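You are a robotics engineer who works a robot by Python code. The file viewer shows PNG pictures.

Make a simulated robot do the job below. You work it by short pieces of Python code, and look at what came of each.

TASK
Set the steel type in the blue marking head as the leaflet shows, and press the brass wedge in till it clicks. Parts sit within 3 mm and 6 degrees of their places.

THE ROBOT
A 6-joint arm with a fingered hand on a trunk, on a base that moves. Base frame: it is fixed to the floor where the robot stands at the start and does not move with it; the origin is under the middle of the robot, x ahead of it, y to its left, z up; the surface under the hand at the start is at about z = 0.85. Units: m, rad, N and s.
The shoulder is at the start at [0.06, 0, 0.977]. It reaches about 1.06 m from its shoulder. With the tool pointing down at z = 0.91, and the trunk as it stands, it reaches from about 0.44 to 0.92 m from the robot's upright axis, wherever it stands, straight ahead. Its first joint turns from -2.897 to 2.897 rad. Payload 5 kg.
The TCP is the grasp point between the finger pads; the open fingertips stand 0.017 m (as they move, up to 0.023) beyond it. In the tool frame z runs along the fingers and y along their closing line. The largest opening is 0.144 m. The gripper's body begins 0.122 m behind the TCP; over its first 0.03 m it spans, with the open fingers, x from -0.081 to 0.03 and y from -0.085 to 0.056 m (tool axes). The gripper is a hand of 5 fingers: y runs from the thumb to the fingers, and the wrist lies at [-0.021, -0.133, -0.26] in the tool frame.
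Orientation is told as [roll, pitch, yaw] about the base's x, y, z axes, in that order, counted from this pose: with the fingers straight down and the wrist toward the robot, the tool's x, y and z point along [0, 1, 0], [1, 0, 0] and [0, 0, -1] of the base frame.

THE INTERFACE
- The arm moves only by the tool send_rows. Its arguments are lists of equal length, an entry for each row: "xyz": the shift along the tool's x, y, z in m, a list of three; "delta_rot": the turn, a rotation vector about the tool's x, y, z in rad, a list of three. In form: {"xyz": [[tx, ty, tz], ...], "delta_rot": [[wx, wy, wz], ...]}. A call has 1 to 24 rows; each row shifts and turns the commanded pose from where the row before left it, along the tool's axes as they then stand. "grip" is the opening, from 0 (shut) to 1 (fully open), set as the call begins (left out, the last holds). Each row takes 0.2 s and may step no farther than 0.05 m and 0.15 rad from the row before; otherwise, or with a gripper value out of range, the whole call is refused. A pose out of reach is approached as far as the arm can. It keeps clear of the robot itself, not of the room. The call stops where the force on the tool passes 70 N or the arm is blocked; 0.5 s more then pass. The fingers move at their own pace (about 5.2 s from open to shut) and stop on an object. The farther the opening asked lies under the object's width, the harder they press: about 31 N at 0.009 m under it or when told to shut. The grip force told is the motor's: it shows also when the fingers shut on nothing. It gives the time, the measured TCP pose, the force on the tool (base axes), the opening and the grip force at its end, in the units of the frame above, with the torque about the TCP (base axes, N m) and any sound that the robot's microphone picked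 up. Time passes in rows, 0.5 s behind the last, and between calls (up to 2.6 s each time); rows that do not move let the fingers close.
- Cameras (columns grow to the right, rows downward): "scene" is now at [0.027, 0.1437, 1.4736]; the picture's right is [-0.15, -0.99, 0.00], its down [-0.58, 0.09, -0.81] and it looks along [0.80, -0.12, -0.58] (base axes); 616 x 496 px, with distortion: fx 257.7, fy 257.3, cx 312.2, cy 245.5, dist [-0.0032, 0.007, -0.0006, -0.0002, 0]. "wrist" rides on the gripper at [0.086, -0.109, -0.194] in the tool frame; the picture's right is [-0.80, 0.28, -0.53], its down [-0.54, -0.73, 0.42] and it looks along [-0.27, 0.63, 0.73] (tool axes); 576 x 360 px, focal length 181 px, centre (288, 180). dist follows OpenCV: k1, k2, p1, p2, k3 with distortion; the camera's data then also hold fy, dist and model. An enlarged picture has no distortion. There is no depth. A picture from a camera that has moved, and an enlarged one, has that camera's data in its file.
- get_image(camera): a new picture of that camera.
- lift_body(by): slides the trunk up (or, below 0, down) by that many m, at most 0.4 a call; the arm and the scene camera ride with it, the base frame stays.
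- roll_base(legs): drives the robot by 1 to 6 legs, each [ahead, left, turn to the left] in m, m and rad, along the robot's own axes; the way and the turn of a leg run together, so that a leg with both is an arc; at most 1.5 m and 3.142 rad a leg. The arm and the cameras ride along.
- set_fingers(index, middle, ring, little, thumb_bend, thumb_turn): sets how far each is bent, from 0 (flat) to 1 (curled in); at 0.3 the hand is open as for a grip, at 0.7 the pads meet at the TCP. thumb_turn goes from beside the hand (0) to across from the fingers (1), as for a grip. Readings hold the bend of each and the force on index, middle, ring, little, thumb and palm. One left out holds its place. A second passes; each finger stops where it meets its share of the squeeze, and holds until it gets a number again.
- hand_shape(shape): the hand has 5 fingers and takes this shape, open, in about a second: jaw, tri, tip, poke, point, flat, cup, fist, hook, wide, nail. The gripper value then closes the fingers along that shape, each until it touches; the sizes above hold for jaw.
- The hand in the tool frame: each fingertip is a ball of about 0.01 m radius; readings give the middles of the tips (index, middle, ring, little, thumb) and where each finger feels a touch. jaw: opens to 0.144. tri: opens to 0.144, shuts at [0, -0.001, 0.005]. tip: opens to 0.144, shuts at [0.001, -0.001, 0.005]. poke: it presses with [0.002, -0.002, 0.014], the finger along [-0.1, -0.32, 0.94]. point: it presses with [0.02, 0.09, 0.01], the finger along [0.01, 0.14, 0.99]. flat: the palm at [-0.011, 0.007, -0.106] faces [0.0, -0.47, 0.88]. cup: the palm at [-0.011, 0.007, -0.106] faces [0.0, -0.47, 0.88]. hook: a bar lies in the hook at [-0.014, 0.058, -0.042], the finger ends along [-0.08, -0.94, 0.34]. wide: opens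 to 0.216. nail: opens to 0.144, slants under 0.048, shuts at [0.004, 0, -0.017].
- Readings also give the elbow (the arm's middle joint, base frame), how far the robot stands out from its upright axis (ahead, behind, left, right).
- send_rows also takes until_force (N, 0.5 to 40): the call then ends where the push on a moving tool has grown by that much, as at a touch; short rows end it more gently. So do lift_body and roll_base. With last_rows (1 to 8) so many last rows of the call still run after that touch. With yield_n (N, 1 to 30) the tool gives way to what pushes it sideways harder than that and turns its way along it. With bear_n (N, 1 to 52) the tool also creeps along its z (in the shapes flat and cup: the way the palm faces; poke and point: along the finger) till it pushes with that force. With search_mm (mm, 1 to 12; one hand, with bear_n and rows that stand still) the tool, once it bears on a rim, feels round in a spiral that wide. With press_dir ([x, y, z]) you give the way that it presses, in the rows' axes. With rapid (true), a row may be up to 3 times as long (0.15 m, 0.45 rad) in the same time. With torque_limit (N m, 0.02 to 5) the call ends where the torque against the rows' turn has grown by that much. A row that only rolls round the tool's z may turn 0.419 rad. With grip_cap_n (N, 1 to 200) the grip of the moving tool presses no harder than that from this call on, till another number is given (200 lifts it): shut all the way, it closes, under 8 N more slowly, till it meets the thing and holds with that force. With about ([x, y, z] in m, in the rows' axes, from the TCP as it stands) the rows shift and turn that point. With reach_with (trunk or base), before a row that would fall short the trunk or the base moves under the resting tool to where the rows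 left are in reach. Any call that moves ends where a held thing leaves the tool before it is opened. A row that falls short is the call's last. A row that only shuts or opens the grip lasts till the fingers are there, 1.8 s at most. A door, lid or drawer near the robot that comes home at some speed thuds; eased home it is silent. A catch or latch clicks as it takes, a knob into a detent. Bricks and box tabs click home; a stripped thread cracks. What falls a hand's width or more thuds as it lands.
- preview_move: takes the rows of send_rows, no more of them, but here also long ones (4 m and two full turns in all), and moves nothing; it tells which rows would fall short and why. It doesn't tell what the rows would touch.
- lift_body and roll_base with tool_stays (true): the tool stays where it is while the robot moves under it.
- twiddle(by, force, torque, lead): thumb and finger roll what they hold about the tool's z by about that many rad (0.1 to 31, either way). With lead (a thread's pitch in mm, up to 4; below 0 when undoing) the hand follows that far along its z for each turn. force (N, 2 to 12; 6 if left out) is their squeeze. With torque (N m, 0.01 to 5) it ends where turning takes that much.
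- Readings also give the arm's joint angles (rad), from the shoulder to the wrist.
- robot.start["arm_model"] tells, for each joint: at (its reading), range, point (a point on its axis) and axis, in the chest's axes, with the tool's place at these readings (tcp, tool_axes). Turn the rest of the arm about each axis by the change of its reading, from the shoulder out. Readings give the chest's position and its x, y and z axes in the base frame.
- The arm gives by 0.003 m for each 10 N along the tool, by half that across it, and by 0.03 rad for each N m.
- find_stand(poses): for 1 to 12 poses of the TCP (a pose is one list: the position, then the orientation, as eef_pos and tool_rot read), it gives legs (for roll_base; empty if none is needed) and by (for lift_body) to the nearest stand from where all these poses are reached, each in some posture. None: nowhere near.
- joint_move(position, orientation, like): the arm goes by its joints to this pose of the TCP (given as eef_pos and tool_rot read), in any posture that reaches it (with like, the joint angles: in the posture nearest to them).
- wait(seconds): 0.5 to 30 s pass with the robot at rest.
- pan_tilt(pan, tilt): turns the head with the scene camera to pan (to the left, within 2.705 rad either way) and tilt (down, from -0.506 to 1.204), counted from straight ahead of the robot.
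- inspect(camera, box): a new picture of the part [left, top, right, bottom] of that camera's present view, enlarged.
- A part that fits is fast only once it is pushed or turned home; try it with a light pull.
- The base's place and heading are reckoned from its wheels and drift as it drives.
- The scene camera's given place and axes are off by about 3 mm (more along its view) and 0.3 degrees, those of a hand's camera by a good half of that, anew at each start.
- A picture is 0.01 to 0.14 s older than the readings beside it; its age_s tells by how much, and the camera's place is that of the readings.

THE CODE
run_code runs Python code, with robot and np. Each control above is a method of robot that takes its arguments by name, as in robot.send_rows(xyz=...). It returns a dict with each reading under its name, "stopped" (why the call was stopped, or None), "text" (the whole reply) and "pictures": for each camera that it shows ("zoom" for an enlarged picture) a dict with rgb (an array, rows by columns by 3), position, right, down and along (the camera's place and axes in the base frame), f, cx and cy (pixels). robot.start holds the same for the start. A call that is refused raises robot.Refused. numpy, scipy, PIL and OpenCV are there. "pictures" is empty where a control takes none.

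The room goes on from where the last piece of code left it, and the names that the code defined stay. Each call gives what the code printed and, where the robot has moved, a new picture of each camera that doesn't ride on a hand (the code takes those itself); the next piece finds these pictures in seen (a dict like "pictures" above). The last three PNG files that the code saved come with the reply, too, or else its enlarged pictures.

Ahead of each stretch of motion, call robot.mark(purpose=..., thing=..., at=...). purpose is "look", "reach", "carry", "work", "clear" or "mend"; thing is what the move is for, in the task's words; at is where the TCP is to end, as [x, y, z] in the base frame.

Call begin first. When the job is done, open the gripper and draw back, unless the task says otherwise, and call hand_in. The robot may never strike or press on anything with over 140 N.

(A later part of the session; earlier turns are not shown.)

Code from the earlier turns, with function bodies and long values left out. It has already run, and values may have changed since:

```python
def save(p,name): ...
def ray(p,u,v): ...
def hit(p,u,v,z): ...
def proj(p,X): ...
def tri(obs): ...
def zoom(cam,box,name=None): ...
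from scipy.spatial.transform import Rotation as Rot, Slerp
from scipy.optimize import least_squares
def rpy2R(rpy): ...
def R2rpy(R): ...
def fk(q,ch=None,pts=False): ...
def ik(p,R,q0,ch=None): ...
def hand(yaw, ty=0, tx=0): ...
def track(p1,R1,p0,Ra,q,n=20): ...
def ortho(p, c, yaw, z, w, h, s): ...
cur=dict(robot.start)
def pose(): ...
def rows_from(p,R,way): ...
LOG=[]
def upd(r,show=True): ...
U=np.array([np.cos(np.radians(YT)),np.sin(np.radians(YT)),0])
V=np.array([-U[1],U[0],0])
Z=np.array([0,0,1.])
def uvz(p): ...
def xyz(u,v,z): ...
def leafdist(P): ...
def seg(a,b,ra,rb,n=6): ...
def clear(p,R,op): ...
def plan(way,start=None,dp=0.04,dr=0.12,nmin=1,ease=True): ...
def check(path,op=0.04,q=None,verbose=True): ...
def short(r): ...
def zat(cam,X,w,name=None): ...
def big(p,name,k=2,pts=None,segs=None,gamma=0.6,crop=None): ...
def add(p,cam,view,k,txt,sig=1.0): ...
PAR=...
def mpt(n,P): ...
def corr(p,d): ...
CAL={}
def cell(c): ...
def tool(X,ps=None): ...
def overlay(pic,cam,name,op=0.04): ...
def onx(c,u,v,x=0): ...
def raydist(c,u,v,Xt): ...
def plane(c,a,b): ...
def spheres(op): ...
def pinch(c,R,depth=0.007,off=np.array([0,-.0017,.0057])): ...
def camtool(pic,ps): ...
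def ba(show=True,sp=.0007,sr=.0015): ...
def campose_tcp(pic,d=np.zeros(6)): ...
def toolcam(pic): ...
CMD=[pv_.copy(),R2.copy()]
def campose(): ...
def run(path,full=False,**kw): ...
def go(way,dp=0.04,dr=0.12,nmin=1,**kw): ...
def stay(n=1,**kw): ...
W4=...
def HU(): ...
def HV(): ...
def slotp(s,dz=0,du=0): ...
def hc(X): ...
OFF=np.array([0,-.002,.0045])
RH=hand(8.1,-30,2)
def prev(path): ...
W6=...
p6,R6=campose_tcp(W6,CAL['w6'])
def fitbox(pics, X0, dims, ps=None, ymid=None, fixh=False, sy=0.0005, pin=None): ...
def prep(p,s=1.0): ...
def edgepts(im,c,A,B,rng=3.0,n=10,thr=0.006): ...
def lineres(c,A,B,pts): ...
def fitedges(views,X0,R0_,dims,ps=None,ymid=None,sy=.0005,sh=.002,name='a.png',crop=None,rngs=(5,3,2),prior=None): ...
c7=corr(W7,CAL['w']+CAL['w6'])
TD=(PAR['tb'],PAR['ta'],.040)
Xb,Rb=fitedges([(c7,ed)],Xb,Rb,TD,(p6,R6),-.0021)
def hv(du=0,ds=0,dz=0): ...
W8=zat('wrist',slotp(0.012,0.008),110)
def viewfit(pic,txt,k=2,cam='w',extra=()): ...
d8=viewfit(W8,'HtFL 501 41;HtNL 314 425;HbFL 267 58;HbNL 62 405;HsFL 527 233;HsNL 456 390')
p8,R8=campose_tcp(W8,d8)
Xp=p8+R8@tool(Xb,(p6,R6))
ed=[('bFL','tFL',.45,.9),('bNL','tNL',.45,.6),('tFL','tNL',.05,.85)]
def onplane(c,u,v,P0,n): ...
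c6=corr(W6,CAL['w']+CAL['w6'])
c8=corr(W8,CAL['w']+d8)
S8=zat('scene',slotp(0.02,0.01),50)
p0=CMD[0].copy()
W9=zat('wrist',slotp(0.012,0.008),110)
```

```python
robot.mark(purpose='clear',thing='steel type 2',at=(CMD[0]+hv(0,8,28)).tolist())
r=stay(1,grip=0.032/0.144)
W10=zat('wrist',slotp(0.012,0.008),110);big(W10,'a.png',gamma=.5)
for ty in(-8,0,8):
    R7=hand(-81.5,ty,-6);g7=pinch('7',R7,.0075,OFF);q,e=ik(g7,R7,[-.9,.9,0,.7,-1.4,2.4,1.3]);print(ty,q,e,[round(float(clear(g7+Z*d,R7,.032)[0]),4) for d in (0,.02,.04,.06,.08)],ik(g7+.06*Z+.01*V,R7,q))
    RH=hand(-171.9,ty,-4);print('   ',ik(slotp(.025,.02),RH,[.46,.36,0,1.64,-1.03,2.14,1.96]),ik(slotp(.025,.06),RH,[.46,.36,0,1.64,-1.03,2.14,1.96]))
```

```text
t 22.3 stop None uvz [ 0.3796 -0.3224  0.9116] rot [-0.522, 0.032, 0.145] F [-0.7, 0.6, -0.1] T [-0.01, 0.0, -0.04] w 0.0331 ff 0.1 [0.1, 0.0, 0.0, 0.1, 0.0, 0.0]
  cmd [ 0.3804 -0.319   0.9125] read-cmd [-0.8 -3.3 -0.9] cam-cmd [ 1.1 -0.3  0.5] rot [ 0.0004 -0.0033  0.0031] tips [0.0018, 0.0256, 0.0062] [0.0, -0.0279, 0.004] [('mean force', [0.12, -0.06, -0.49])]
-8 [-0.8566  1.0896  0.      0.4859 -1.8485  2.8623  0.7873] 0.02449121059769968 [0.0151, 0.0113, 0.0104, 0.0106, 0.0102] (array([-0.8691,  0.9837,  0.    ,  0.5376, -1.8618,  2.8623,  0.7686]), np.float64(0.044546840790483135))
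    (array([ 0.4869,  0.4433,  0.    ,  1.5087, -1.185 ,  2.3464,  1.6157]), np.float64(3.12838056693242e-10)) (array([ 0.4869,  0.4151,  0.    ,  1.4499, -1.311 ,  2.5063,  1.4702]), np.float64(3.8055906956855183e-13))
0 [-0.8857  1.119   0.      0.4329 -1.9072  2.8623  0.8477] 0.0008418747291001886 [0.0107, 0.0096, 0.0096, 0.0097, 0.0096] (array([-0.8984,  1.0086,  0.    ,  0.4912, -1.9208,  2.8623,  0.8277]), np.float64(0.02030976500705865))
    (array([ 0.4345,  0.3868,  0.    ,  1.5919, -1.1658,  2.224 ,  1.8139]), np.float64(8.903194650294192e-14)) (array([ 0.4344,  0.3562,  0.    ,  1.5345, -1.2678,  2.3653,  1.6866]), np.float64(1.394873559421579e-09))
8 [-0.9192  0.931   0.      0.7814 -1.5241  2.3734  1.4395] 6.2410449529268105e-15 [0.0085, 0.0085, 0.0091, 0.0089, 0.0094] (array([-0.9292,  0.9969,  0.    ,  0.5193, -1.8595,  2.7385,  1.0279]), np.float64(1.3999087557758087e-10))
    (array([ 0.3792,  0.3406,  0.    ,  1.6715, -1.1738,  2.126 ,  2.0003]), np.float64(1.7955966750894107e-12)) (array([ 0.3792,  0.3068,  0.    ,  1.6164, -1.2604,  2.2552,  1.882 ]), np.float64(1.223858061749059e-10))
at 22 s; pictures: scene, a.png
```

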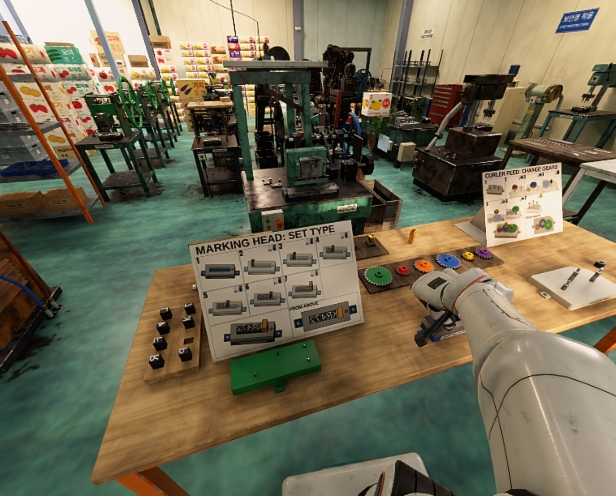

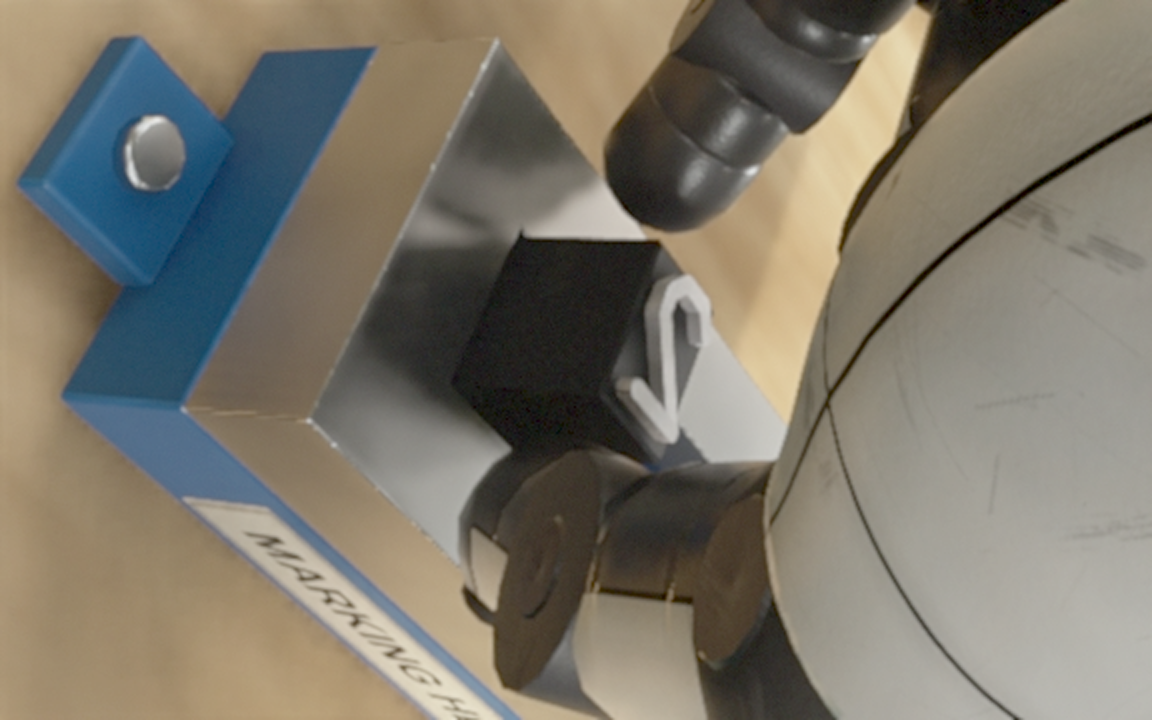

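```python
def check(path,op=0.04,q=None,verbose=True,dz=0):
    q=np.array(cur['joint angles']) if q is None else q; ch=np.array(cur['chest position'])+dz*Z; mn=9
    for i,(p,R) in enumerate(path):
        q,e=ik(p,R,q,ch); o=op(i) if callable(op) else op; d,s=clear(p,R,o); P=fk(q,ch,True)[2]
        fa=leafdist(np.array([P[4]+(P[5]-P[4])*t for t in np.linspace(-.3,1,10)])).min()-0.055; mn=min(mn,d,fa)
        if verbose: print(i,uvz(p).round(3),q.round(2),'err %.4f'%e,'clr %.3f'%d,s[:3].round(2),'arm %.3f'%fa)
    return q,mn
by=0.08
R7=hand(-81.55,9,-6);g7=pinch('7',R7,.0085,OFF)
st=(CMD[0]+by*Z,CMD[1])
way=[(xyz(.41,-.2,.99),hand(0,-5,0)),(xyz(.43,0.05,.99),hand(-28,5,-2)),(xyz(.47,0.32,.985),hand(-66,9,-5)),(xyz(.55,0.365,.965),R7),(g7+.045*Z+.008*V-.012*U,R7),(g7+.024*Z+.001*V,R7)]
path=plan(way,start=st,dp=.047,dr=.13);q,mn=check(path,.033,dz=by)
RH=hand(-171.9,9,-5);hov=slotp(0.028,0.046)-RH@OFF
way2=[(g7+.05*Z+.006*V-.004*U,R7),(xyz(.55,0.365,.975),R7),(xyz(.46,0.31,.99),hand(-90,9,-6)),(xyz(.42,0.0,.995),hand(-128,9,-5)),(hov+.022*Z+.04*V,hand(-168,9,-5)),(hov,RH)]
p2=plan(way2,start=(g7+.02*Z,R7),dp=.047,dr=.13);check(p2,.02,q=q,dz=by)
```

```text
0 [ 0.385 -0.305  0.992] [ 0.62 -0.39  0.    2.46  0.28  0.41 -1.32] err 0.0000 clr 0.156 [ 0.01  0.04 -0.1 ] arm 0.314
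1 [ 0.394 -0.275  0.991] [ 0.59 -0.4   0.    2.44  0.26  0.5  -1.21] err 0.0000 clr 0.141 [ 0.01  0.04 -0.1 ] arm 0.310
2 [ 0.402 -0.242  0.99 ] [ 0.55 -0.4   0.    2.44  0.26  0.57 -1.12] err 0.0000 clr 0.126 [ 0.01  0.04 -0.08] arm 0.306
3 [ 0.409 -0.207  0.99 ] [ 0.52 -0.42  0.    2.44  0.29  0.63 -1.04] err 0.0000 clr 0.101 [0.   0.02 0.01] arm 0.303
4 [ 0.414 -0.164  0.99 ] [ 0.38 -0.49  0.    2.5   0.13  0.59 -0.67] err 0.0000 clr 0.078 [0.   0.02 0.01] arm 0.298
5 [ 0.418 -0.118  0.99 ] [ 0.19 -0.56  0.    2.55 -0.16  0.57 -0.16] err 0.0000 clr 0.071 [0.   0.02 0.01] arm 0.296
6 [ 0.421 -0.073  0.99 ] [-0.02 -0.6   0.    2.57 -0.49  0.63  0.34] err 0.0018 clr 0.069 [0.   0.02 0.01] arm 0.293
7 [ 0.424 -0.028  0.99 ] [-0.24 -0.59  0.    2.57 -0.76  0.75  0.77] err 0.0020 clr 0.067 [0.   0.02 0.01] arm 0.291
8 [0.427 0.017 0.99 ] [-0.45 -0.55  0.    2.55 -0.95  0.89  1.1 ] err 0.0000 clr 0.065 [0.   0.02 0.01] arm 0.289
9 [0.431 0.062 0.99 ] [-0.64 -0.46  0.    2.49 -1.07  1.04  1.35] err 0.0000 clr 0.063 [0.   0.02 0.01] arm 0.285
10 [0.435 0.107 0.99 ] [-0.8  -0.33  0.    2.4  -1.15  1.21  1.55] err 0.0000 clr 0.061 [0.   0.02 0.01] arm 0.278
11 [0.439 0.152 0.989] [-0.92 -0.19  0.    2.29 -1.18  1.35  1.68] err 0.0000 clr 0.059 [0.   0.02 0.01] arm 0.270
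12 [0.444 0.197 0.989] [-1.01 -0.05  0.    2.16 -1.19  1.48  1.77] err 0.0000 clr 0.056 [0.   0.02 0.01] arm 0.260
13 [0.45  0.242 0.988] [-1.07  0.1   0.    2.   -1.2   1.61  1.83] err 0.0000 clr 0.052 [0.   0.02 0.01] arm 0.256
14 [0.459 0.286 0.987] [-1.11  0.25  0.    1.81 -1.21  1.76  1.86] err 0.0000 clr 0.046 [0.   0.02 0.01] arm 0.259
15 [0.471 0.322 0.985] [-1.13  0.4   0.    1.62 -1.24  1.91  1.87] err 0.0000 clr 0.042 [0.   0.02 0.01] arm 0.263
16 [0.502 0.349 0.978] [-1.1   0.57  0.    1.38 -1.29  2.07  1.82] err 0.0000 clr 0.042 [0.   0.02 0.01] arm 0.253
17 [0.542 0.364 0.967] [-1.05  0.76  0.    1.11 -1.38  2.25  1.71] err 0.0000 clr 0.047 [ 0.    0.04 -0.04] arm 0.227
18 [0.585 0.357 0.956] [-1.    0.86  0.    0.96 -1.42  2.28  1.64] err 0.0000 clr 0.034 [ 0.01  0.04 -0.1 ] arm 0.194
19 [0.623 0.34  0.94 ] [-0.94  0.93  0.    0.88 -1.42  2.24  1.61] err 0.0000 clr 0.016 [-0.04  0.04 -0.1 ] arm 0.157
20 [0.633 0.334 0.921] [-0.92  0.95  0.    0.89 -1.39  2.19  1.65] err 0.0000 clr 0.009 [-0.07  0.04 -0.1 ] arm 0.142
0 [0.631 0.337 0.939] [-0.93  0.94  0.    0.86 -1.43  2.24  1.6 ] err 0.0000 clr 0.013 [-0.04  0.04 -0.1 ] arm 0.150
1 [0.601 0.353 0.963] [-0.98  0.89  0.    0.89 -1.46  2.31  1.58] err 0.0000 clr 0.030 [ 0.01  0.04 -0.1 ] arm 0.185
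2 [0.559 0.364 0.973] [-1.03  0.8   0.    1.01 -1.43  2.32  1.64] err 0.0000 clr 0.046 [-0.02  0.04 -0.04] arm 0.219
3 [0.516 0.356 0.982] [-1.07  0.71  0.    1.16 -1.39  2.32  1.73] err 0.0000 clr 0.052 [ 0.    0.02 -0.  ] arm 0.240
4 [0.478 0.333 0.987] [-1.08  0.59  0.    1.32 -1.33  2.3   1.84] err 0.0000 clr 0.052 [0.   0.02 0.01] arm 0.247
5 [0.455 0.296 0.991] [-1.06  0.5   0.    1.46 -1.27  2.28  1.93] err 0.0000 clr 0.062 [0.   0.02 0.01] arm 0.232
6 [0.445 0.253 0.992] [-1.    0.42  0.    1.57 -1.22  2.26  2.01] err 0.0000 clr 0.063 [ 0.   -0.02  0.  ] arm 0.202
7 [0.439 0.208 0.993] [-0.94  0.35  0.    1.67 -1.18  2.23  2.06] err 0.0000 clr 0.067 [ 0.   -0.02  0.  ] arm 0.172
8 [0.435 0.163 0.994] [-0.86  0.29  0.    1.75 -1.15  2.2   2.1 ] err 0.0000 clr 0.069 [ 0.   -0.02  0.  ] arm 0.148
9 [0.431 0.119 0.994] [-0.77  0.23  0.    1.83 -1.13  2.17  2.12] err 0.0000 clr 0.071 [ 0.   -0.02  0.  ] arm 0.133
10 [0.428 0.074 0.995] [-0.68  0.18  0.    1.89 -1.12  2.15  2.13] err 0.0000 clr 0.074 [ 0.   -0.02  0.  ] arm 0.126
11 [0.424 0.029 0.995] [-0.58  0.14  0.    1.93 -1.12  2.12  2.14] err 0.0000 clr 0.076 [ 0.   -0.02  0.  ] arm 0.119
12 [ 0.418 -0.015  0.995] [-0.47  0.12  0.    1.97 -1.11  2.11  2.14] err 0.0000 clr 0.079 [ 0.09 -0.12 -0.2 ] arm 0.113
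13 [ 0.41  -0.059  0.994] [-0.35  0.1   0.    1.99 -1.11  2.09  2.14] err 0.0000 clr 0.080 [ 0.09 -0.12 -0.2 ] arm 0.107
14 [ 0.402 -0.103  0.991] [-0.23  0.1   0.    2.   -1.11  2.07  2.14] err 0.0000 clr 0.082 [ 0.09 -0.12 -0.2 ] arm 0.102
15 [ 0.394 -0.147  0.988] [-0.11  0.11  0.    1.99 -1.11  2.05  2.14] err 0.0000 clr 0.084 [ 0.09 -0.12 -0.2 ] arm 0.096
16 [ 0.386 -0.191  0.983] [ 0.01  0.14  0.    1.97 -1.11  2.03  2.13] err 0.0000 clr 0.097 [-0.02 -0.13 -0.26] arm 0.090
17 [ 0.38  -0.235  0.976] [ 0.13  0.19  0.    1.92 -1.12  2.01  2.13] err 0.0000 clr 0.090 [-0.02 -0.13 -0.26] arm 0.083
18 [ 0.377 -0.279  0.969] [ 0.24  0.26  0.    1.85 -1.12  2.02  2.12] err 0.0000 clr 0.092 [-0.02 -0.13 -0.26] arm 0.085
19 [ 0.376 -0.322  0.955] [ 0.34  0.35  0.    1.76 -1.12  2.01  2.13] err 0.0000 clr 0.112 [-0.02 -0.13 -0.26] arm 0.105
20 [ 0.376 -0.34   0.942] [ 0.37  0.4   0.    1.72 -1.11  1.99  2.14] err 0.0000 clr 0.123 [-0.02 -0.13 -0.26] arm 0.116
at 22 s; pictures: none, as the robot has not moved
```

```python
way=[(xyz(.455,-.22,1.025),hand(-18,0,-2)),(xyz(.475,0.03,1.035),hand(-52,7,-5)),(xyz(.495,0.30,1.01),hand(-76,9,-6)),(xyz(.56,0.362,.972),R7),(g7+.045*Z+.009*V-.012*U,R7),(g7+.024*Z+.002*V,R7)]
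path=plan(way,start=st,dp=.047,dr=.135);q,mn=check(path,.033,dz=by)
```

```text
0 [ 0.39  -0.315  0.997] [ 0.62 -0.37  0.    2.44  0.25  0.39 -1.27] err 0.0000 clr 0.161 [ 0.01  0.04 -0.1 ] arm 0.311
1 [ 0.408 -0.303  1.004] [ 0.58 -0.35  0.    2.38  0.16  0.44 -1.05] err 0.0000 clr 0.153 [ 0.01  0.04 -0.1 ] arm 0.303
2 [ 0.425 -0.286  1.012] [ 0.54 -0.33  0.    2.34  0.09  0.49 -0.84] err 0.0000 clr 0.144 [ 0.01  0.04 -0.1 ] arm 0.295
3 [ 0.439 -0.264  1.018] [ 0.5  -0.33  0.    2.32  0.04  0.53 -0.65] err 0.0000 clr 0.134 [ 0.01  0.04 -0.1 ] arm 0.288
4 [ 0.45  -0.239  1.022] [ 0.45 -0.34  0.    2.31  0.01  0.56 -0.48] err 0.0000 clr 0.117 [0.   0.02 0.01] arm 0.283
5 [ 0.457 -0.211  1.026] [ 0.38 -0.37  0.    2.33 -0.09  0.58 -0.22] err 0.0000 clr 0.093 [0.   0.02 0.01] arm 0.280
6 [ 0.462 -0.167  1.029] [ 0.2  -0.44  0.    2.38 -0.47  0.62  0.34] err 0.0000 clr 0.065 [0.   0.02 0.01] arm 0.274
7 [ 0.466 -0.121  1.031] [-0.01 -0.47  0.    2.4  -0.78  0.75  0.78] err 0.0000 clr 0.055 [0.   0.02 0.01] arm 0.270
8 [ 0.469 -0.075  1.033] [-0.22 -0.45  0.    2.39 -0.98  0.94  1.09] err 0.0000 clr 0.055 [0.   0.02 0.01] arm 0.265
9 [ 0.471 -0.029  1.034] [-0.41 -0.4   0.    2.36 -1.11  1.13  1.31] err 0.0000 clr 0.054 [0.   0.02 0.01] arm 0.259
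10 [0.474 0.017 1.035] [-0.58 -0.32  0.    2.29 -1.18  1.3   1.48] err 0.0000 clr 0.054 [0.   0.02 0.01] arm 0.252
11 [0.477 0.063 1.035] [-0.71 -0.21  0.    2.21 -1.22  1.46  1.6 ] err 0.0000 clr 0.053 [0.   0.02 0.01] arm 0.243
12 [0.48  0.109 1.033] [-0.81 -0.1   0.    2.11 -1.24  1.58  1.68] err 0.0000 clr 0.051 [0.   0.02 0.01] arm 0.235
13 [0.482 0.155 1.03 ] [-0.9   0.02  0.    1.99 -1.25  1.7   1.73] err 0.0000 clr 0.049 [0.   0.02 0.01] arm 0.225
14 [0.484 0.201 1.025] [-0.96  0.14  0.    1.86 -1.26  1.82  1.77] err 0.0000 clr 0.046 [0.   0.02 0.01] arm 0.221
15 [0.488 0.247 1.02 ] [-1.02  0.27  0.    1.71 -1.28  1.93  1.8 ] err 0.0000 clr 0.042 [0.   0.02 0.01] arm 0.225
16 [0.493 0.292 1.012] [-1.05  0.42  0.    1.53 -1.3   2.07  1.8 ] err 0.0000 clr 0.034 [0.   0.02 0.01] arm 0.235
17 [0.512 0.331 0.999] [-1.06  0.57  0.    1.33 -1.34  2.18  1.76] err 0.0000 clr 0.028 [0.   0.02 0.01] arm 0.241
18 [0.544 0.358 0.981] [-1.04  0.74  0.    1.11 -1.4   2.27  1.68] err 0.0000 clr 0.042 [ 0.    0.03 -0.03] arm 0.227
19 [0.585 0.357 0.961] [-1.    0.86  0.    0.95 -1.43  2.29  1.63] err 0.0000 clr 0.034 [ 0.01  0.04 -0.1 ] arm 0.195
20 [0.622 0.341 0.94 ] [-0.94  0.93  0.    0.88 -1.42  2.24  1.61] err 0.0000 clr 0.017 [-0.04  0.04 -0.1 ] arm 0.158
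21 [0.633 0.335 0.921] [-0.93  0.96  0.    0.88 -1.39  2.19  1.65] err 0.0000 clr 0.010 [-0.07  0.04 -0.1 ] arm 0.143
at 22 s; pictures: none, as the robot has not moved
```

```python
robot.mark(purpose='clear',thing='steel type 2',at=(CMD[0]+by*Z).tolist())
z0=cur['chest position'][2]
r=upd(robot.lift_body(by=by),False);short(r);print(r['chest position'],r['trunk travel left (down, up)'])
CMD[0]=CMD[0]+by*Z;print(uvz(campose()[0]-CMD[0]))
way=[(xyz(.46,-.22,1.025),hand(-20,0,-2)),(xyz(.485,0.03,1.04),hand(-56,7,-5)),(xyz(.497,0.30,1.015),hand(-77,9,-6)),(xyz(.56,0.364,.975),R7),(g7+.05*Z+.013*V-.014*U,R7),(g7+.028*Z+.006*V,R7)]
path=plan(way,start=CMD,dp=.047,dr=.135);q,mn=check(path,.033,verbose=False);t=prev(path);print(len(path),mn,t)
if t.startswith('every') and mn>.01:
    robot.mark(purpose='reach',thing='steel type 7',at=g7.tolist())
    r=run(path)
    Wh=robot.get_image(camera='wrist')['pictures']['wrist'];save(Wh,'a.png')
    W11=zat('wrist',cell('7')-.01*Z,130);big(corr(W11,CAL['w']),'b.png',pts=[mpt(c+t+k,PAR) for c in '7K' for t in 'tp' for k in('NL','FL','FR')])
    S11=zat('scene',cell('7')+.05*Z,110);big(S11,'c.png')
```

```text
t 23.8 stop None uvz [ 0.3805 -0.3191  0.9919] rot [-0.522, 0.032, 0.145] F [0.5, 0.8, 0.0] T [0.0, -0.01, -0.02] w 0.0339 ff 0.0 [0.0, 0.1, 0.1, 0.1, 0.1, 0.0]
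[-0.0007, 0.0006, 1.0568] [-0.466, 0.124]
[ 0.0009  0.0006 -0.0002]
22 0.014539735402636051 every row is in reach
fingertips at the last pose, as now bent (base frame): [[0.583, 0.402, 0.923], [0.548, 0.436, 0.988], [0.526, 0.438, 0.997], [0.509, 0.438, 1.003], [0.572, 0.455, 0.919]]
t 28.9 stop None uvz [0.6318 0.3399 0.9248] rot [0.16, -0.106, -1.42] F [-0.9, -0.8, -0.6] T [0.02, 0.01, 0.0] w 0.0376 ff 0.1 [0.1, 0.0, 0.0, 0.0, 0.1, 0.0]
  cmd [0.6329 0.339  0.9246] read-cmd [-1.1  0.9  0.2] cam-cmd [-1.9  1.9  1.7] rot [ 0.0025 -0.0014  0.0028] tips [0.0093, 0.0264, 0.0056] [0.0, -0.0279, 0.004] []
at 29 s; pictures: scene, a.png, b.png, c.png
```

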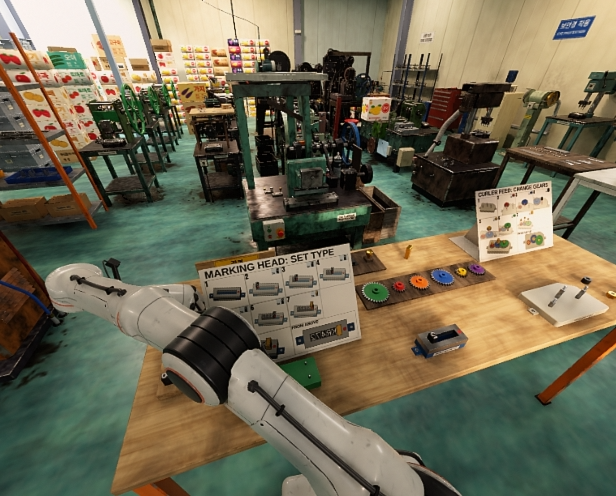

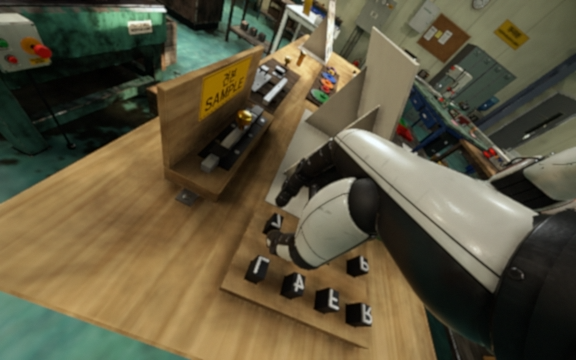

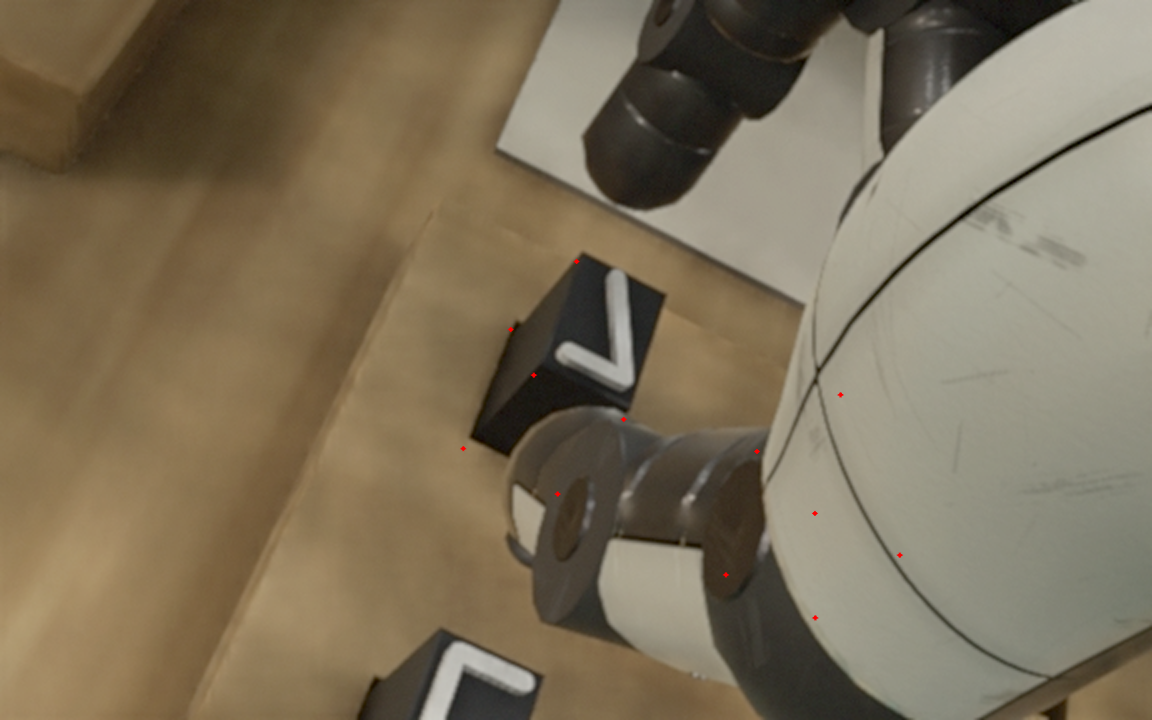

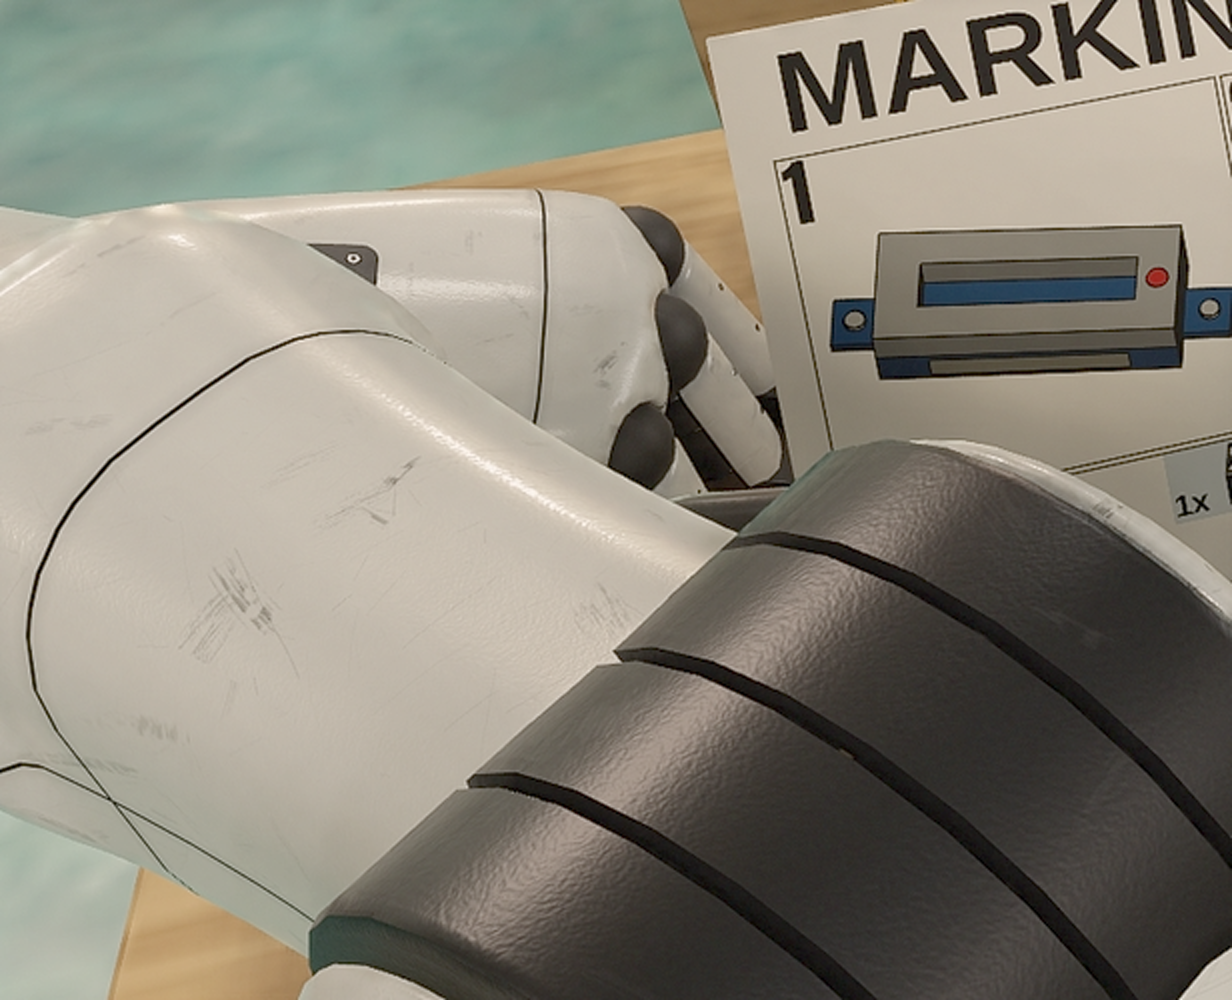

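```python
for l in LOG: print(l['time'],l['shape'],l['grip_width'],l['bend'],l['fingertips'][0],l['fingertips'][1],l['fingertips'][4])
W12=zat('wrist',cell('4')-.01*Z,170);big(W12,'a.png')
S12=zat('scene',slotp(.05,.0),70);big(S12,'b.png')
WG2=zat('scene',[.84,-.394,.88],42);big(WG2,'c.png')
```

```text
0.9 tip 0.14 [0.32, 0.9, 0.94, 0.92, 0.31, 0.97] [0.0016, 0.0764, 0.0062] [-0.0126, -0.0046, -0.0604] [0.0001, -0.0836, 0.0036]
5.3 tip 0.0405 [0.59, 0.93, 0.95, 0.96, 0.58, 1.0] [0.0002, 0.0285, 0.0069] [-0.0128, -0.0068, -0.0668] [-0.0005, -0.0319, 0.0045]
6.9 tip 0.0321 [0.61, 0.93, 0.95, 0.96, 0.61, 1.0] [-0.0002, 0.0253, 0.0043] [-0.0118, -0.0043, -0.0662] [-0.0002, -0.0261, 0.0042]
8.4 tip 0.0321 [0.61, 0.93, 0.95, 0.96, 0.61, 1.0] [-0.0002, 0.0253, 0.0043] [-0.0118, -0.0043, -0.0662] [-0.0002, -0.0261, 0.0042]
10.5 tip 0.0183 [0.66, 0.99, 1.0, 1.0, 0.64, 1.0] [0.0006, 0.0161, 0.0048] [-0.0115, -0.0045, -0.0786] [-0.0007, -0.0216, 0.0035]
11.8 tip 0.0176 [0.66, 1.0, 1.0, 1.0, 0.64, 1.0] [0.0006, 0.0161, 0.0048] [-0.0119, -0.003, -0.0828] [-0.0007, -0.0216, 0.0035]
16.9 tip 0.0176 [0.66, 1.0, 1.0, 1.0, 0.64, 1.0] [0.0006, 0.0161, 0.0048] [-0.0119, -0.003, -0.0828] [-0.0007, -0.0216, 0.0035]
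19.3 tip 0.0177 [0.66, 1.0, 1.0, 1.0, 0.64, 1.0] [0.0006, 0.0161, 0.0048] [-0.0119, -0.003, -0.0828] [-0.0007, -0.0216, 0.0035]
20.2 tip 0.0177 [0.66, 1.0, 1.0, 1.0, 0.64, 1.0] [0.0006, 0.0161, 0.0048] [-0.0119, -0.003, -0.0828] [-0.0007, -0.0216, 0.0035]
22.3 tip 0.0331 [0.6, 0.93, 0.95, 0.96, 0.61, 1.0] [0.0018, 0.0256, 0.0062] [-0.0133, -0.0068, -0.0668] [0.0, -0.0279, 0.004]
23.8 tip 0.0339 [0.61, 0.93, 0.95, 0.96, 0.61, 1.0] [0.0028, 0.0256, 0.0055] [-0.0157, -0.0059, -0.0671] [0.0, -0.0279, 0.004]
28.9 tip 0.0376 [0.61, 0.93, 0.95, 0.96, 0.61, 1.0] [0.0093, 0.0264, 0.0056] [-0.0196, -0.0057, -0.0666] [0.0, -0.0279, 0.004]
at 29 s; pictures: a.png, b.png, c.png
```

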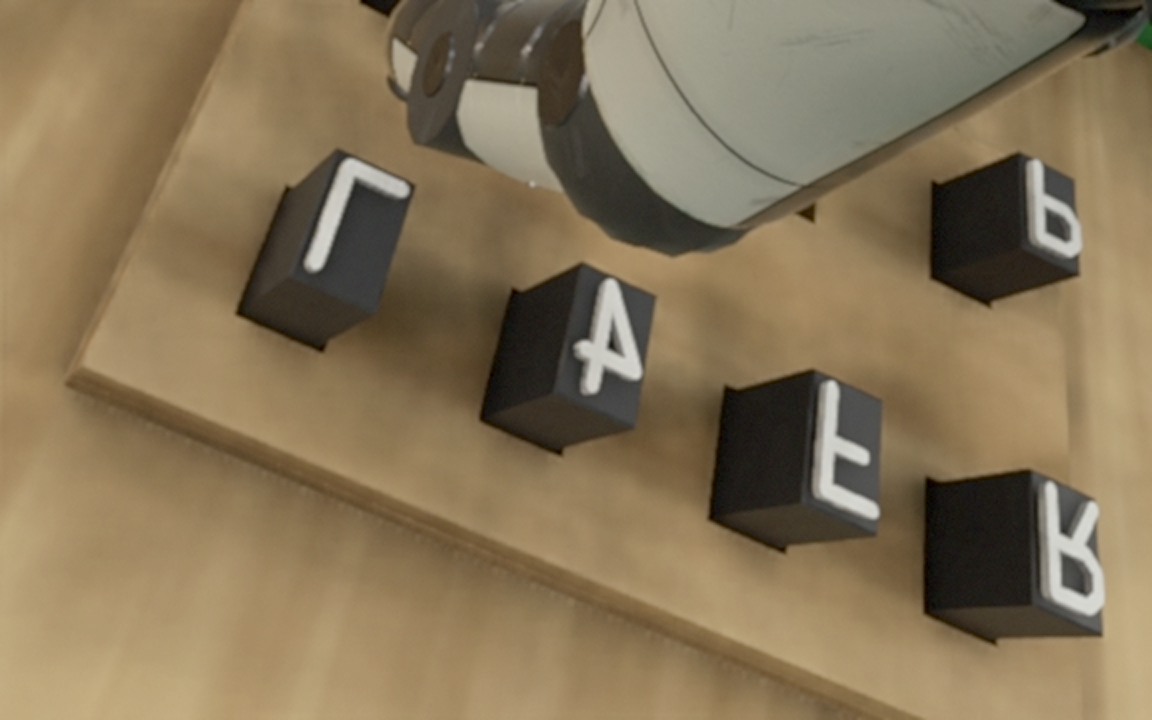

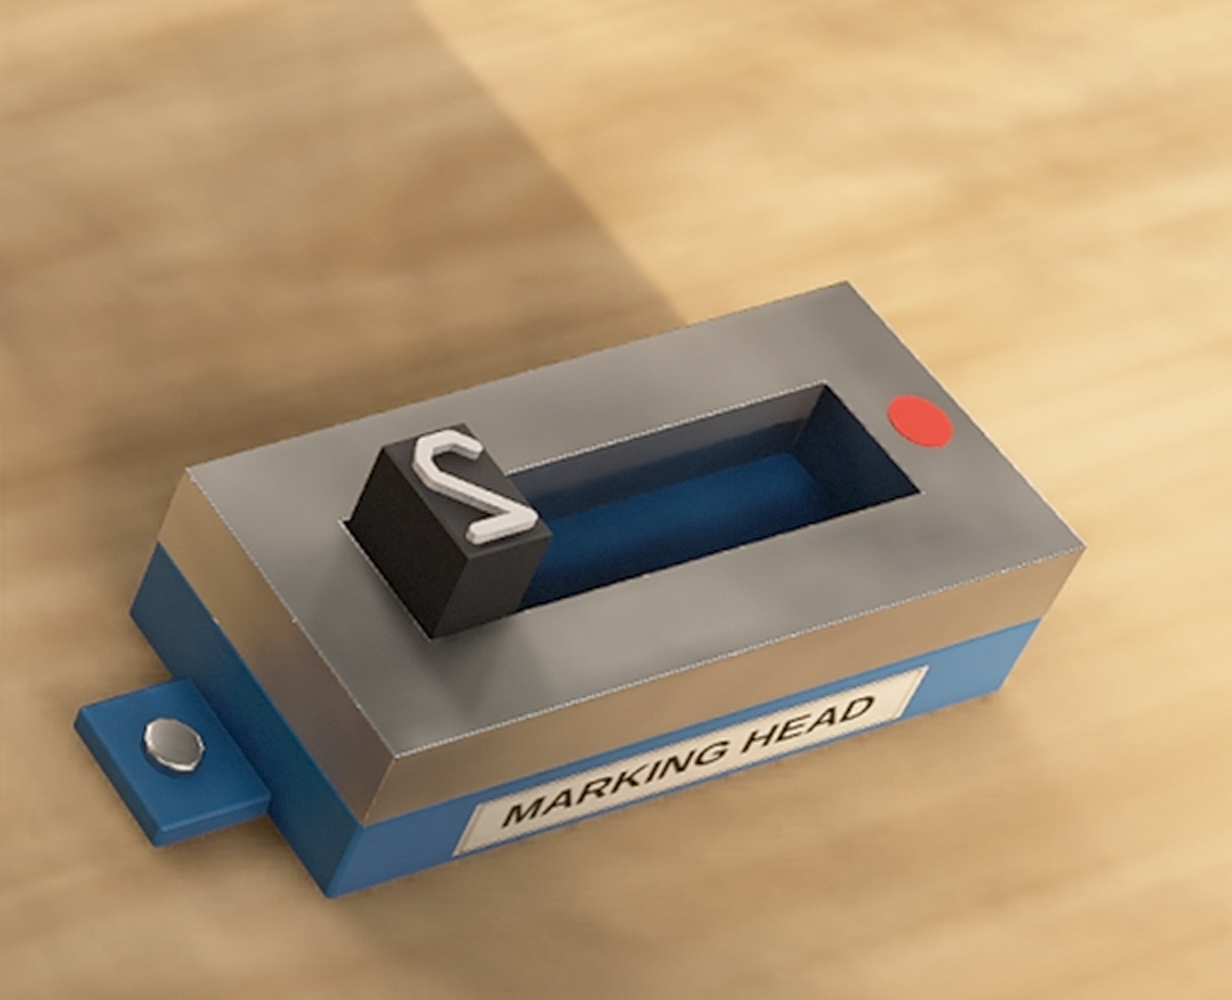

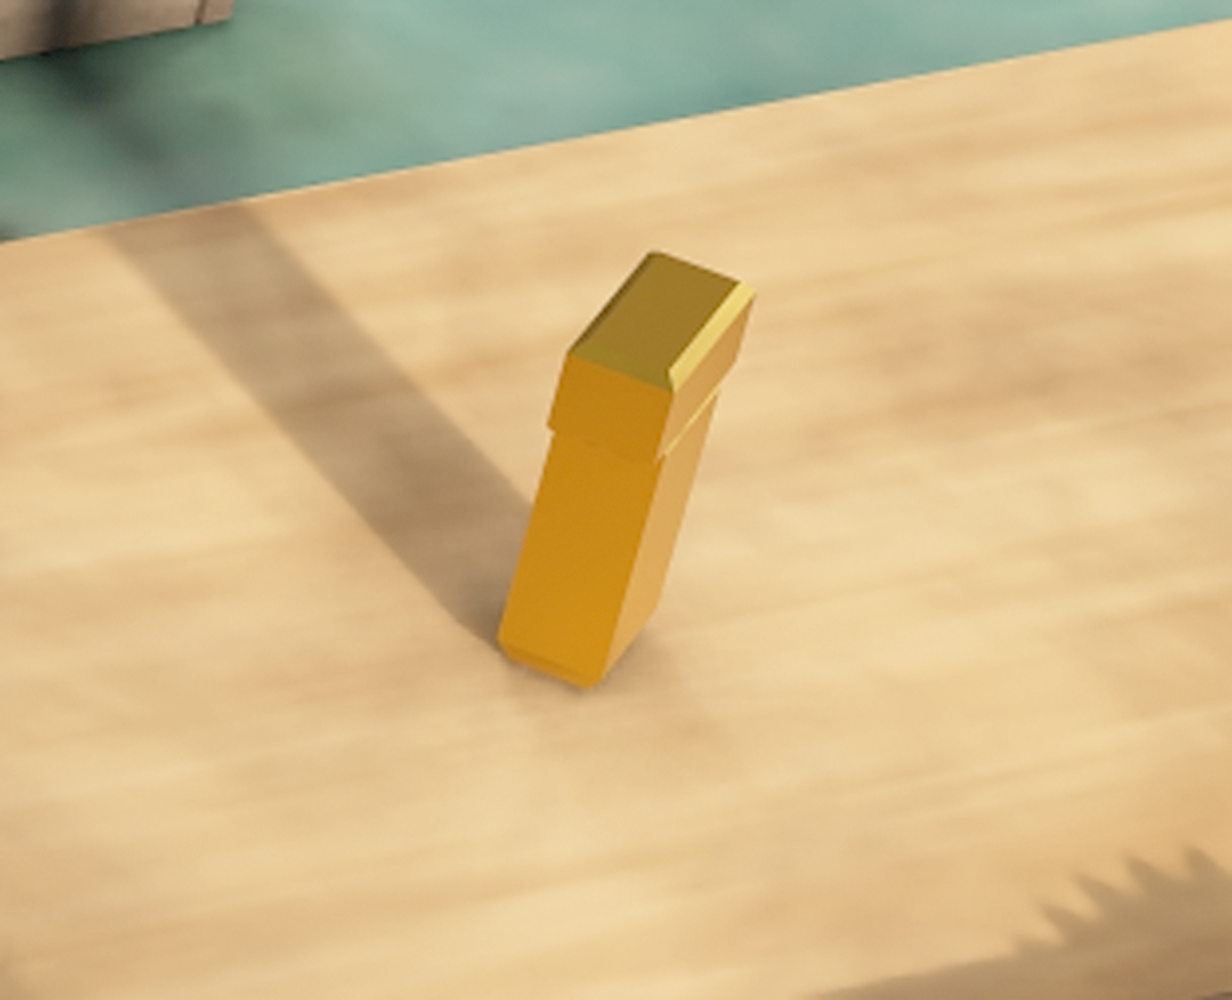

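```python
add(W12,'w','w11',2,'LpFR 288 186;LpFL 236 314;LpNL 324 351;LtFR 340 149;LtNR 414 184;LtNL 375 312;4pFR 513 288;4pFL 480 419;4pNL 562 456;4tFR 583 263;4tNR 656 297;4tNL 635 428;FpFR 725 386;FpFL 709 519;FpNL 785 553;FtFR 815 369;FtNR 882 400;FtNL 877 535;RpFR 926 477;RpFL 924 612;RpNL 997 645;RtFR 1032 470;RtNL 1102 635;PpFR 932 181;PpFL 931 277;PpNL 992 307;PtFR 1021 152;PtNL 1079 275')
add(W11,'w','w11',2,'7pFR 517 322;7pFL 470 438;7tFR 583 251;7tNR 666 295;7tNL 630 408')
add(S12,'s','s11',2,'HtFL 187 468;HtFR 847 281;HtNR 1085 547;HtNL 395 757;HbFL 129 611;HbNL 331 898;HbNR 999 691;HsFL 341 521;HsFR 825 383;HsNR 921 492;HsNL 431 639')
add(W8,'w','w8',2,'HtFL 501 41;HtNL 314 425;HbFL 267 58;HbNL 62 405;HsFL 527 233;HsNL 456 390')
ba(sp=.001,sr=.002)
p11,R11=campose_tcp(W11,CAL['w11']);print(uvz(p11),uvz(CMD[0]),Rot.from_matrix(R11@CMD[1].T).as_rotvec(),uvz(cell('7')))
p4,R4=campose_tcp(W4,CAL['w4']);print('2 grasp: top above tcp',cell('2')[2]-p4[2],'tcp over head at touch',hc(campose_tcp(W8,CAL['w8'])[0]))
```

```text
{'tx': (0.4282, 0.0006), 'ty': (0.4018, 0.0005), 'tyaw': (0.147, 0.0015), 'pu': (0.0501, 0.0001), 'pv': (0.0641, 0.0001), 'zt': (0.9011, 0.0014), 'zp': (0.8716, 0.0015), 'ta': (0.0078, 0.0), 'tb': (0.0109, 0.0), 'pa': (0.0088, 0.0), 'pb': (0.0119, 0.0), 'hx': (0.4198, 0.0009), 'hy': (-0.254, 0.0011), 'hyaw': (0.1411, 0.0019), 'hz': (0.8923, 0.0016), 'hb': (0.8512, 0.0017), 'sw': (0.0114, 0.0001), 'sl': (0.0972, 0.0004), 'hw': (0.0277, 0.0001), 'hl0': (0.0188, 0.0002), 'hl1': (0.1157, 0.0004)}
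{'s': array([-0.0036, -0.001 ,  0.0002, -0.0019,  0.0013, -0.0002]), 'w': array([ 0.0005,  0.0007, -0.0001, -0.    , -0.0008, -0.0015])}
{'s0': array([-0.0004, -0.0003, -0.0001, -0.0001,  0.0006,  0.0004]), 's11': array([-0.    ,  0.0001, -0.0001, -0.0003, -0.0002, -0.0005]), 's2': array([-0.0002, -0.0001,  0.0001, -0.0001,  0.    ,  0.0002]), 's6': array([-0.0001,  0.0001,  0.    ,  0.    , -0.0001, -0.0002]), 'w0': array([ 0.0014,  0.0007, -0.0002,  0.0004,  0.0011, -0.0009]), 'w1': array([-0.0005, -0.0008, -0.0002, -0.0002, -0.0017, -0.0003]), 'w11': array([-0.0003,  0.0003,  0.0002, -0.0001, -0.0008, -0.0004]), 'w2': array([ 0.0006, -0.0007,  0.    ,  0.0008,  0.0008, -0.0002]), 'w4': array([ 0.0002,  0.0005,  0.0003, -0.0003, -0.0005, -0.0004]), 'w5': array([-0.0003,  0.0009, -0.0002, -0.0008,  0.0008, -0.001 ]), 'w6': array([ 0.0002, -0.0003,  0.0004,  0.0001, -0.0003,  0.0006]), 'w8': array([-0.0007, -0.0001, -0.0004,  0.0001, -0.0001,  0.0017])}
rms 0.5413852232127278 []
[0.6311 0.3411 0.9257] [0.6329 0.339  0.9246] [ 0.0031 -0.0016  0.0035] [0.6333 0.3338 0.9011]
2 grasp: top above tcp 0.004615857334576368 tcp over head at touch [ 3.0997  9.8045 19.5098]
at 29 s; pictures: none, as the robot has not moved
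```

```python
CMD[0]=p11.copy()
g7=pinch('7',R7,.007,OFF);print(uvz(g7),clear(g7,R7,.032))
r=go([(g7+.016*Z+.0005*V,R7),(g7,R7)],dp=0.008,grip=0.031/0.144,until_force=4)
print(cur['fingertips'])
W13=zat('wrist',cell('7')-.01*Z,110);big(W13,'a.png')
```

```text
[0.6326 0.3323 0.8988] (np.float64(0.007672422722209662), array([-0.068,  0.04 , -0.1  ,  0.018]))
t 31.4 stop None uvz [0.633  0.3306 0.8995] rot [0.158, -0.102, -1.419] F [-0.5, 1.4, -0.1] T [-0.04, -0.03, 0.02] w 0.042 ff 17.9 [0.1, 0.1, 0.0, 0.0, 1.3, 0.0]
  cmd [0.6326 0.3323 0.8988] read-cmd [ 0.4 -1.7  0.7] cam-cmd [ 0.  -1.2  1.2] rot [0.0043 0.0008 0.0033] tips [0.0103, 0.0247, 0.0035] [0.0008, -0.0202, 0.0022] [('touch', [None, None, None, None, [-0.0002, -0.0107, 0.005]])]
[[0.0103, 0.0247, 0.0035], [-0.0203, -0.0052, -0.0697], [-0.0358, -0.0099, -0.0812], [-0.0516, -0.0113, -0.0891], [0.0008, -0.0202, 0.0022]]
at 31 s; pictures: scene, a.png
```

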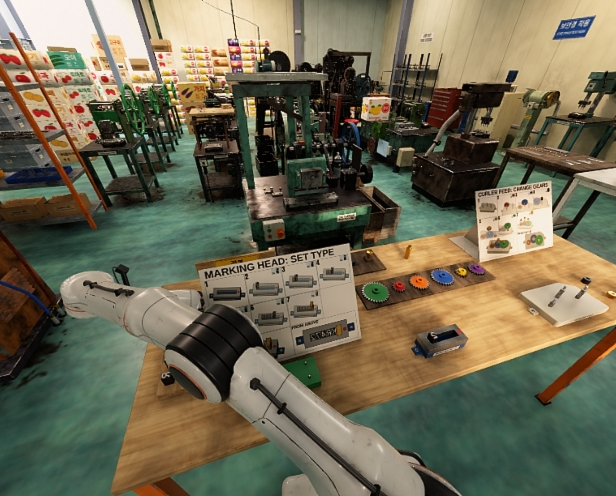

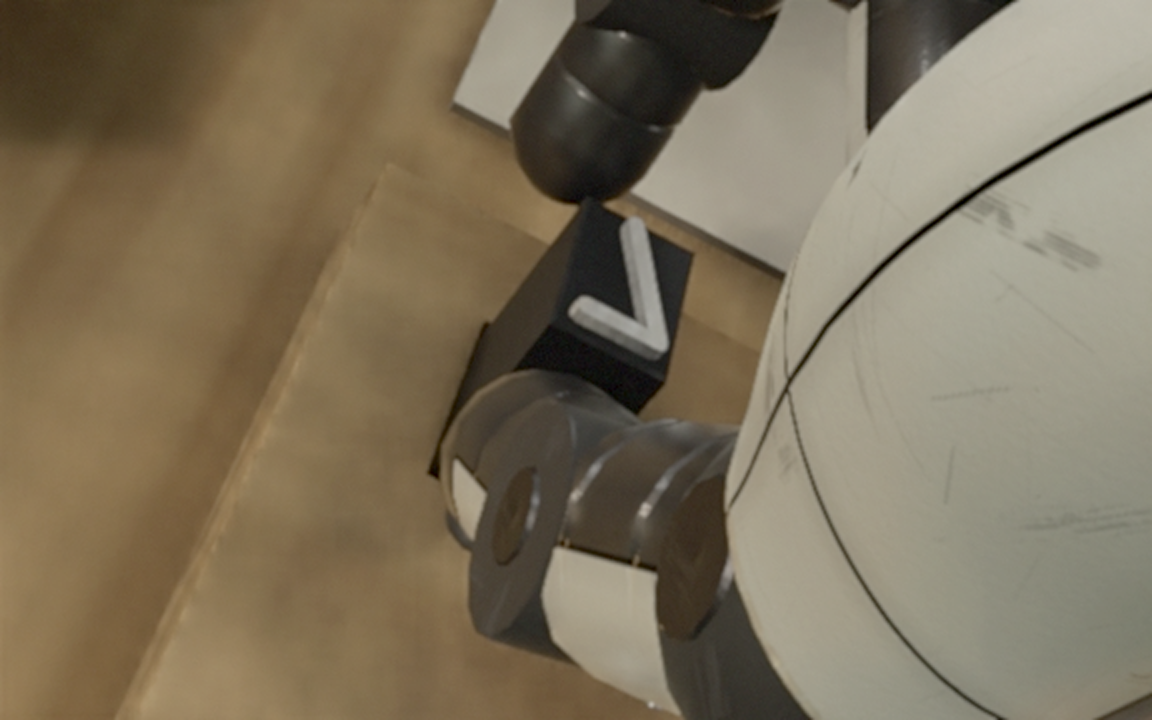

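```python
print(LOG[-1]['text'])
Wx=zoom('wrist',[250,115,390,215]);big(Wx,'a.png',gamma=.45)
Sx=zat('scene',CMD[0]+R7@[-.01,.04,-.07],60);big(Sx,'b.png')
```

```text
time: 31.4
eef_pos: [0.5772, 0.4205, 0.8995]
tool_rot: [0.158, -0.102, -1.419]
force: [-0.5, 1.4, -0.1]
ft_torque: [-0.04, -0.03, 0.02]
grip_width: 0.042
finger_force: 17.9
shape: tip
bend: [0.63, 0.94, 0.96, 0.97, 0.62, 1.0]
finger forces: [0.1, 0.1, 0.0, 0.0, 1.3, 0.0]
fingertips: [[0.0103, 0.0247, 0.0035], [-0.0203, -0.0052, -0.0697], [-0.0358, -0.0099, -0.0812], [-0.0516, -0.0113, -0.0891], [0.0008, -0.0202, 0.0022]]
touch: [-, -, -, -, [-0.0002, -0.0107, 0.005]]
joint angles: [-0.92, 0.942, 0.0, 0.953, -1.337, 2.1, 1.733]
elbow: [0.2459, 0.2453, 1.2317]
joints allow a turn about the tool's z of: [0.524, -1.92]
trunk travel left (down, up): [-0.466, 0.124]
robot x, y, heading: [0.0002, 0.0019, 0.001]
stands out: [0.624, 0.319, 0.629, 0.319]
chest position: [0.0004, 0.0017, 1.0551]
chest axes: [[1.0, 0.0, -0.001], [0.0, 1.0, -0.002], [0.001, 0.002, 1.0]]
head pan, tilt: [-0.148, 0.621]
at 31 s; pictures: a.png, b.png
```

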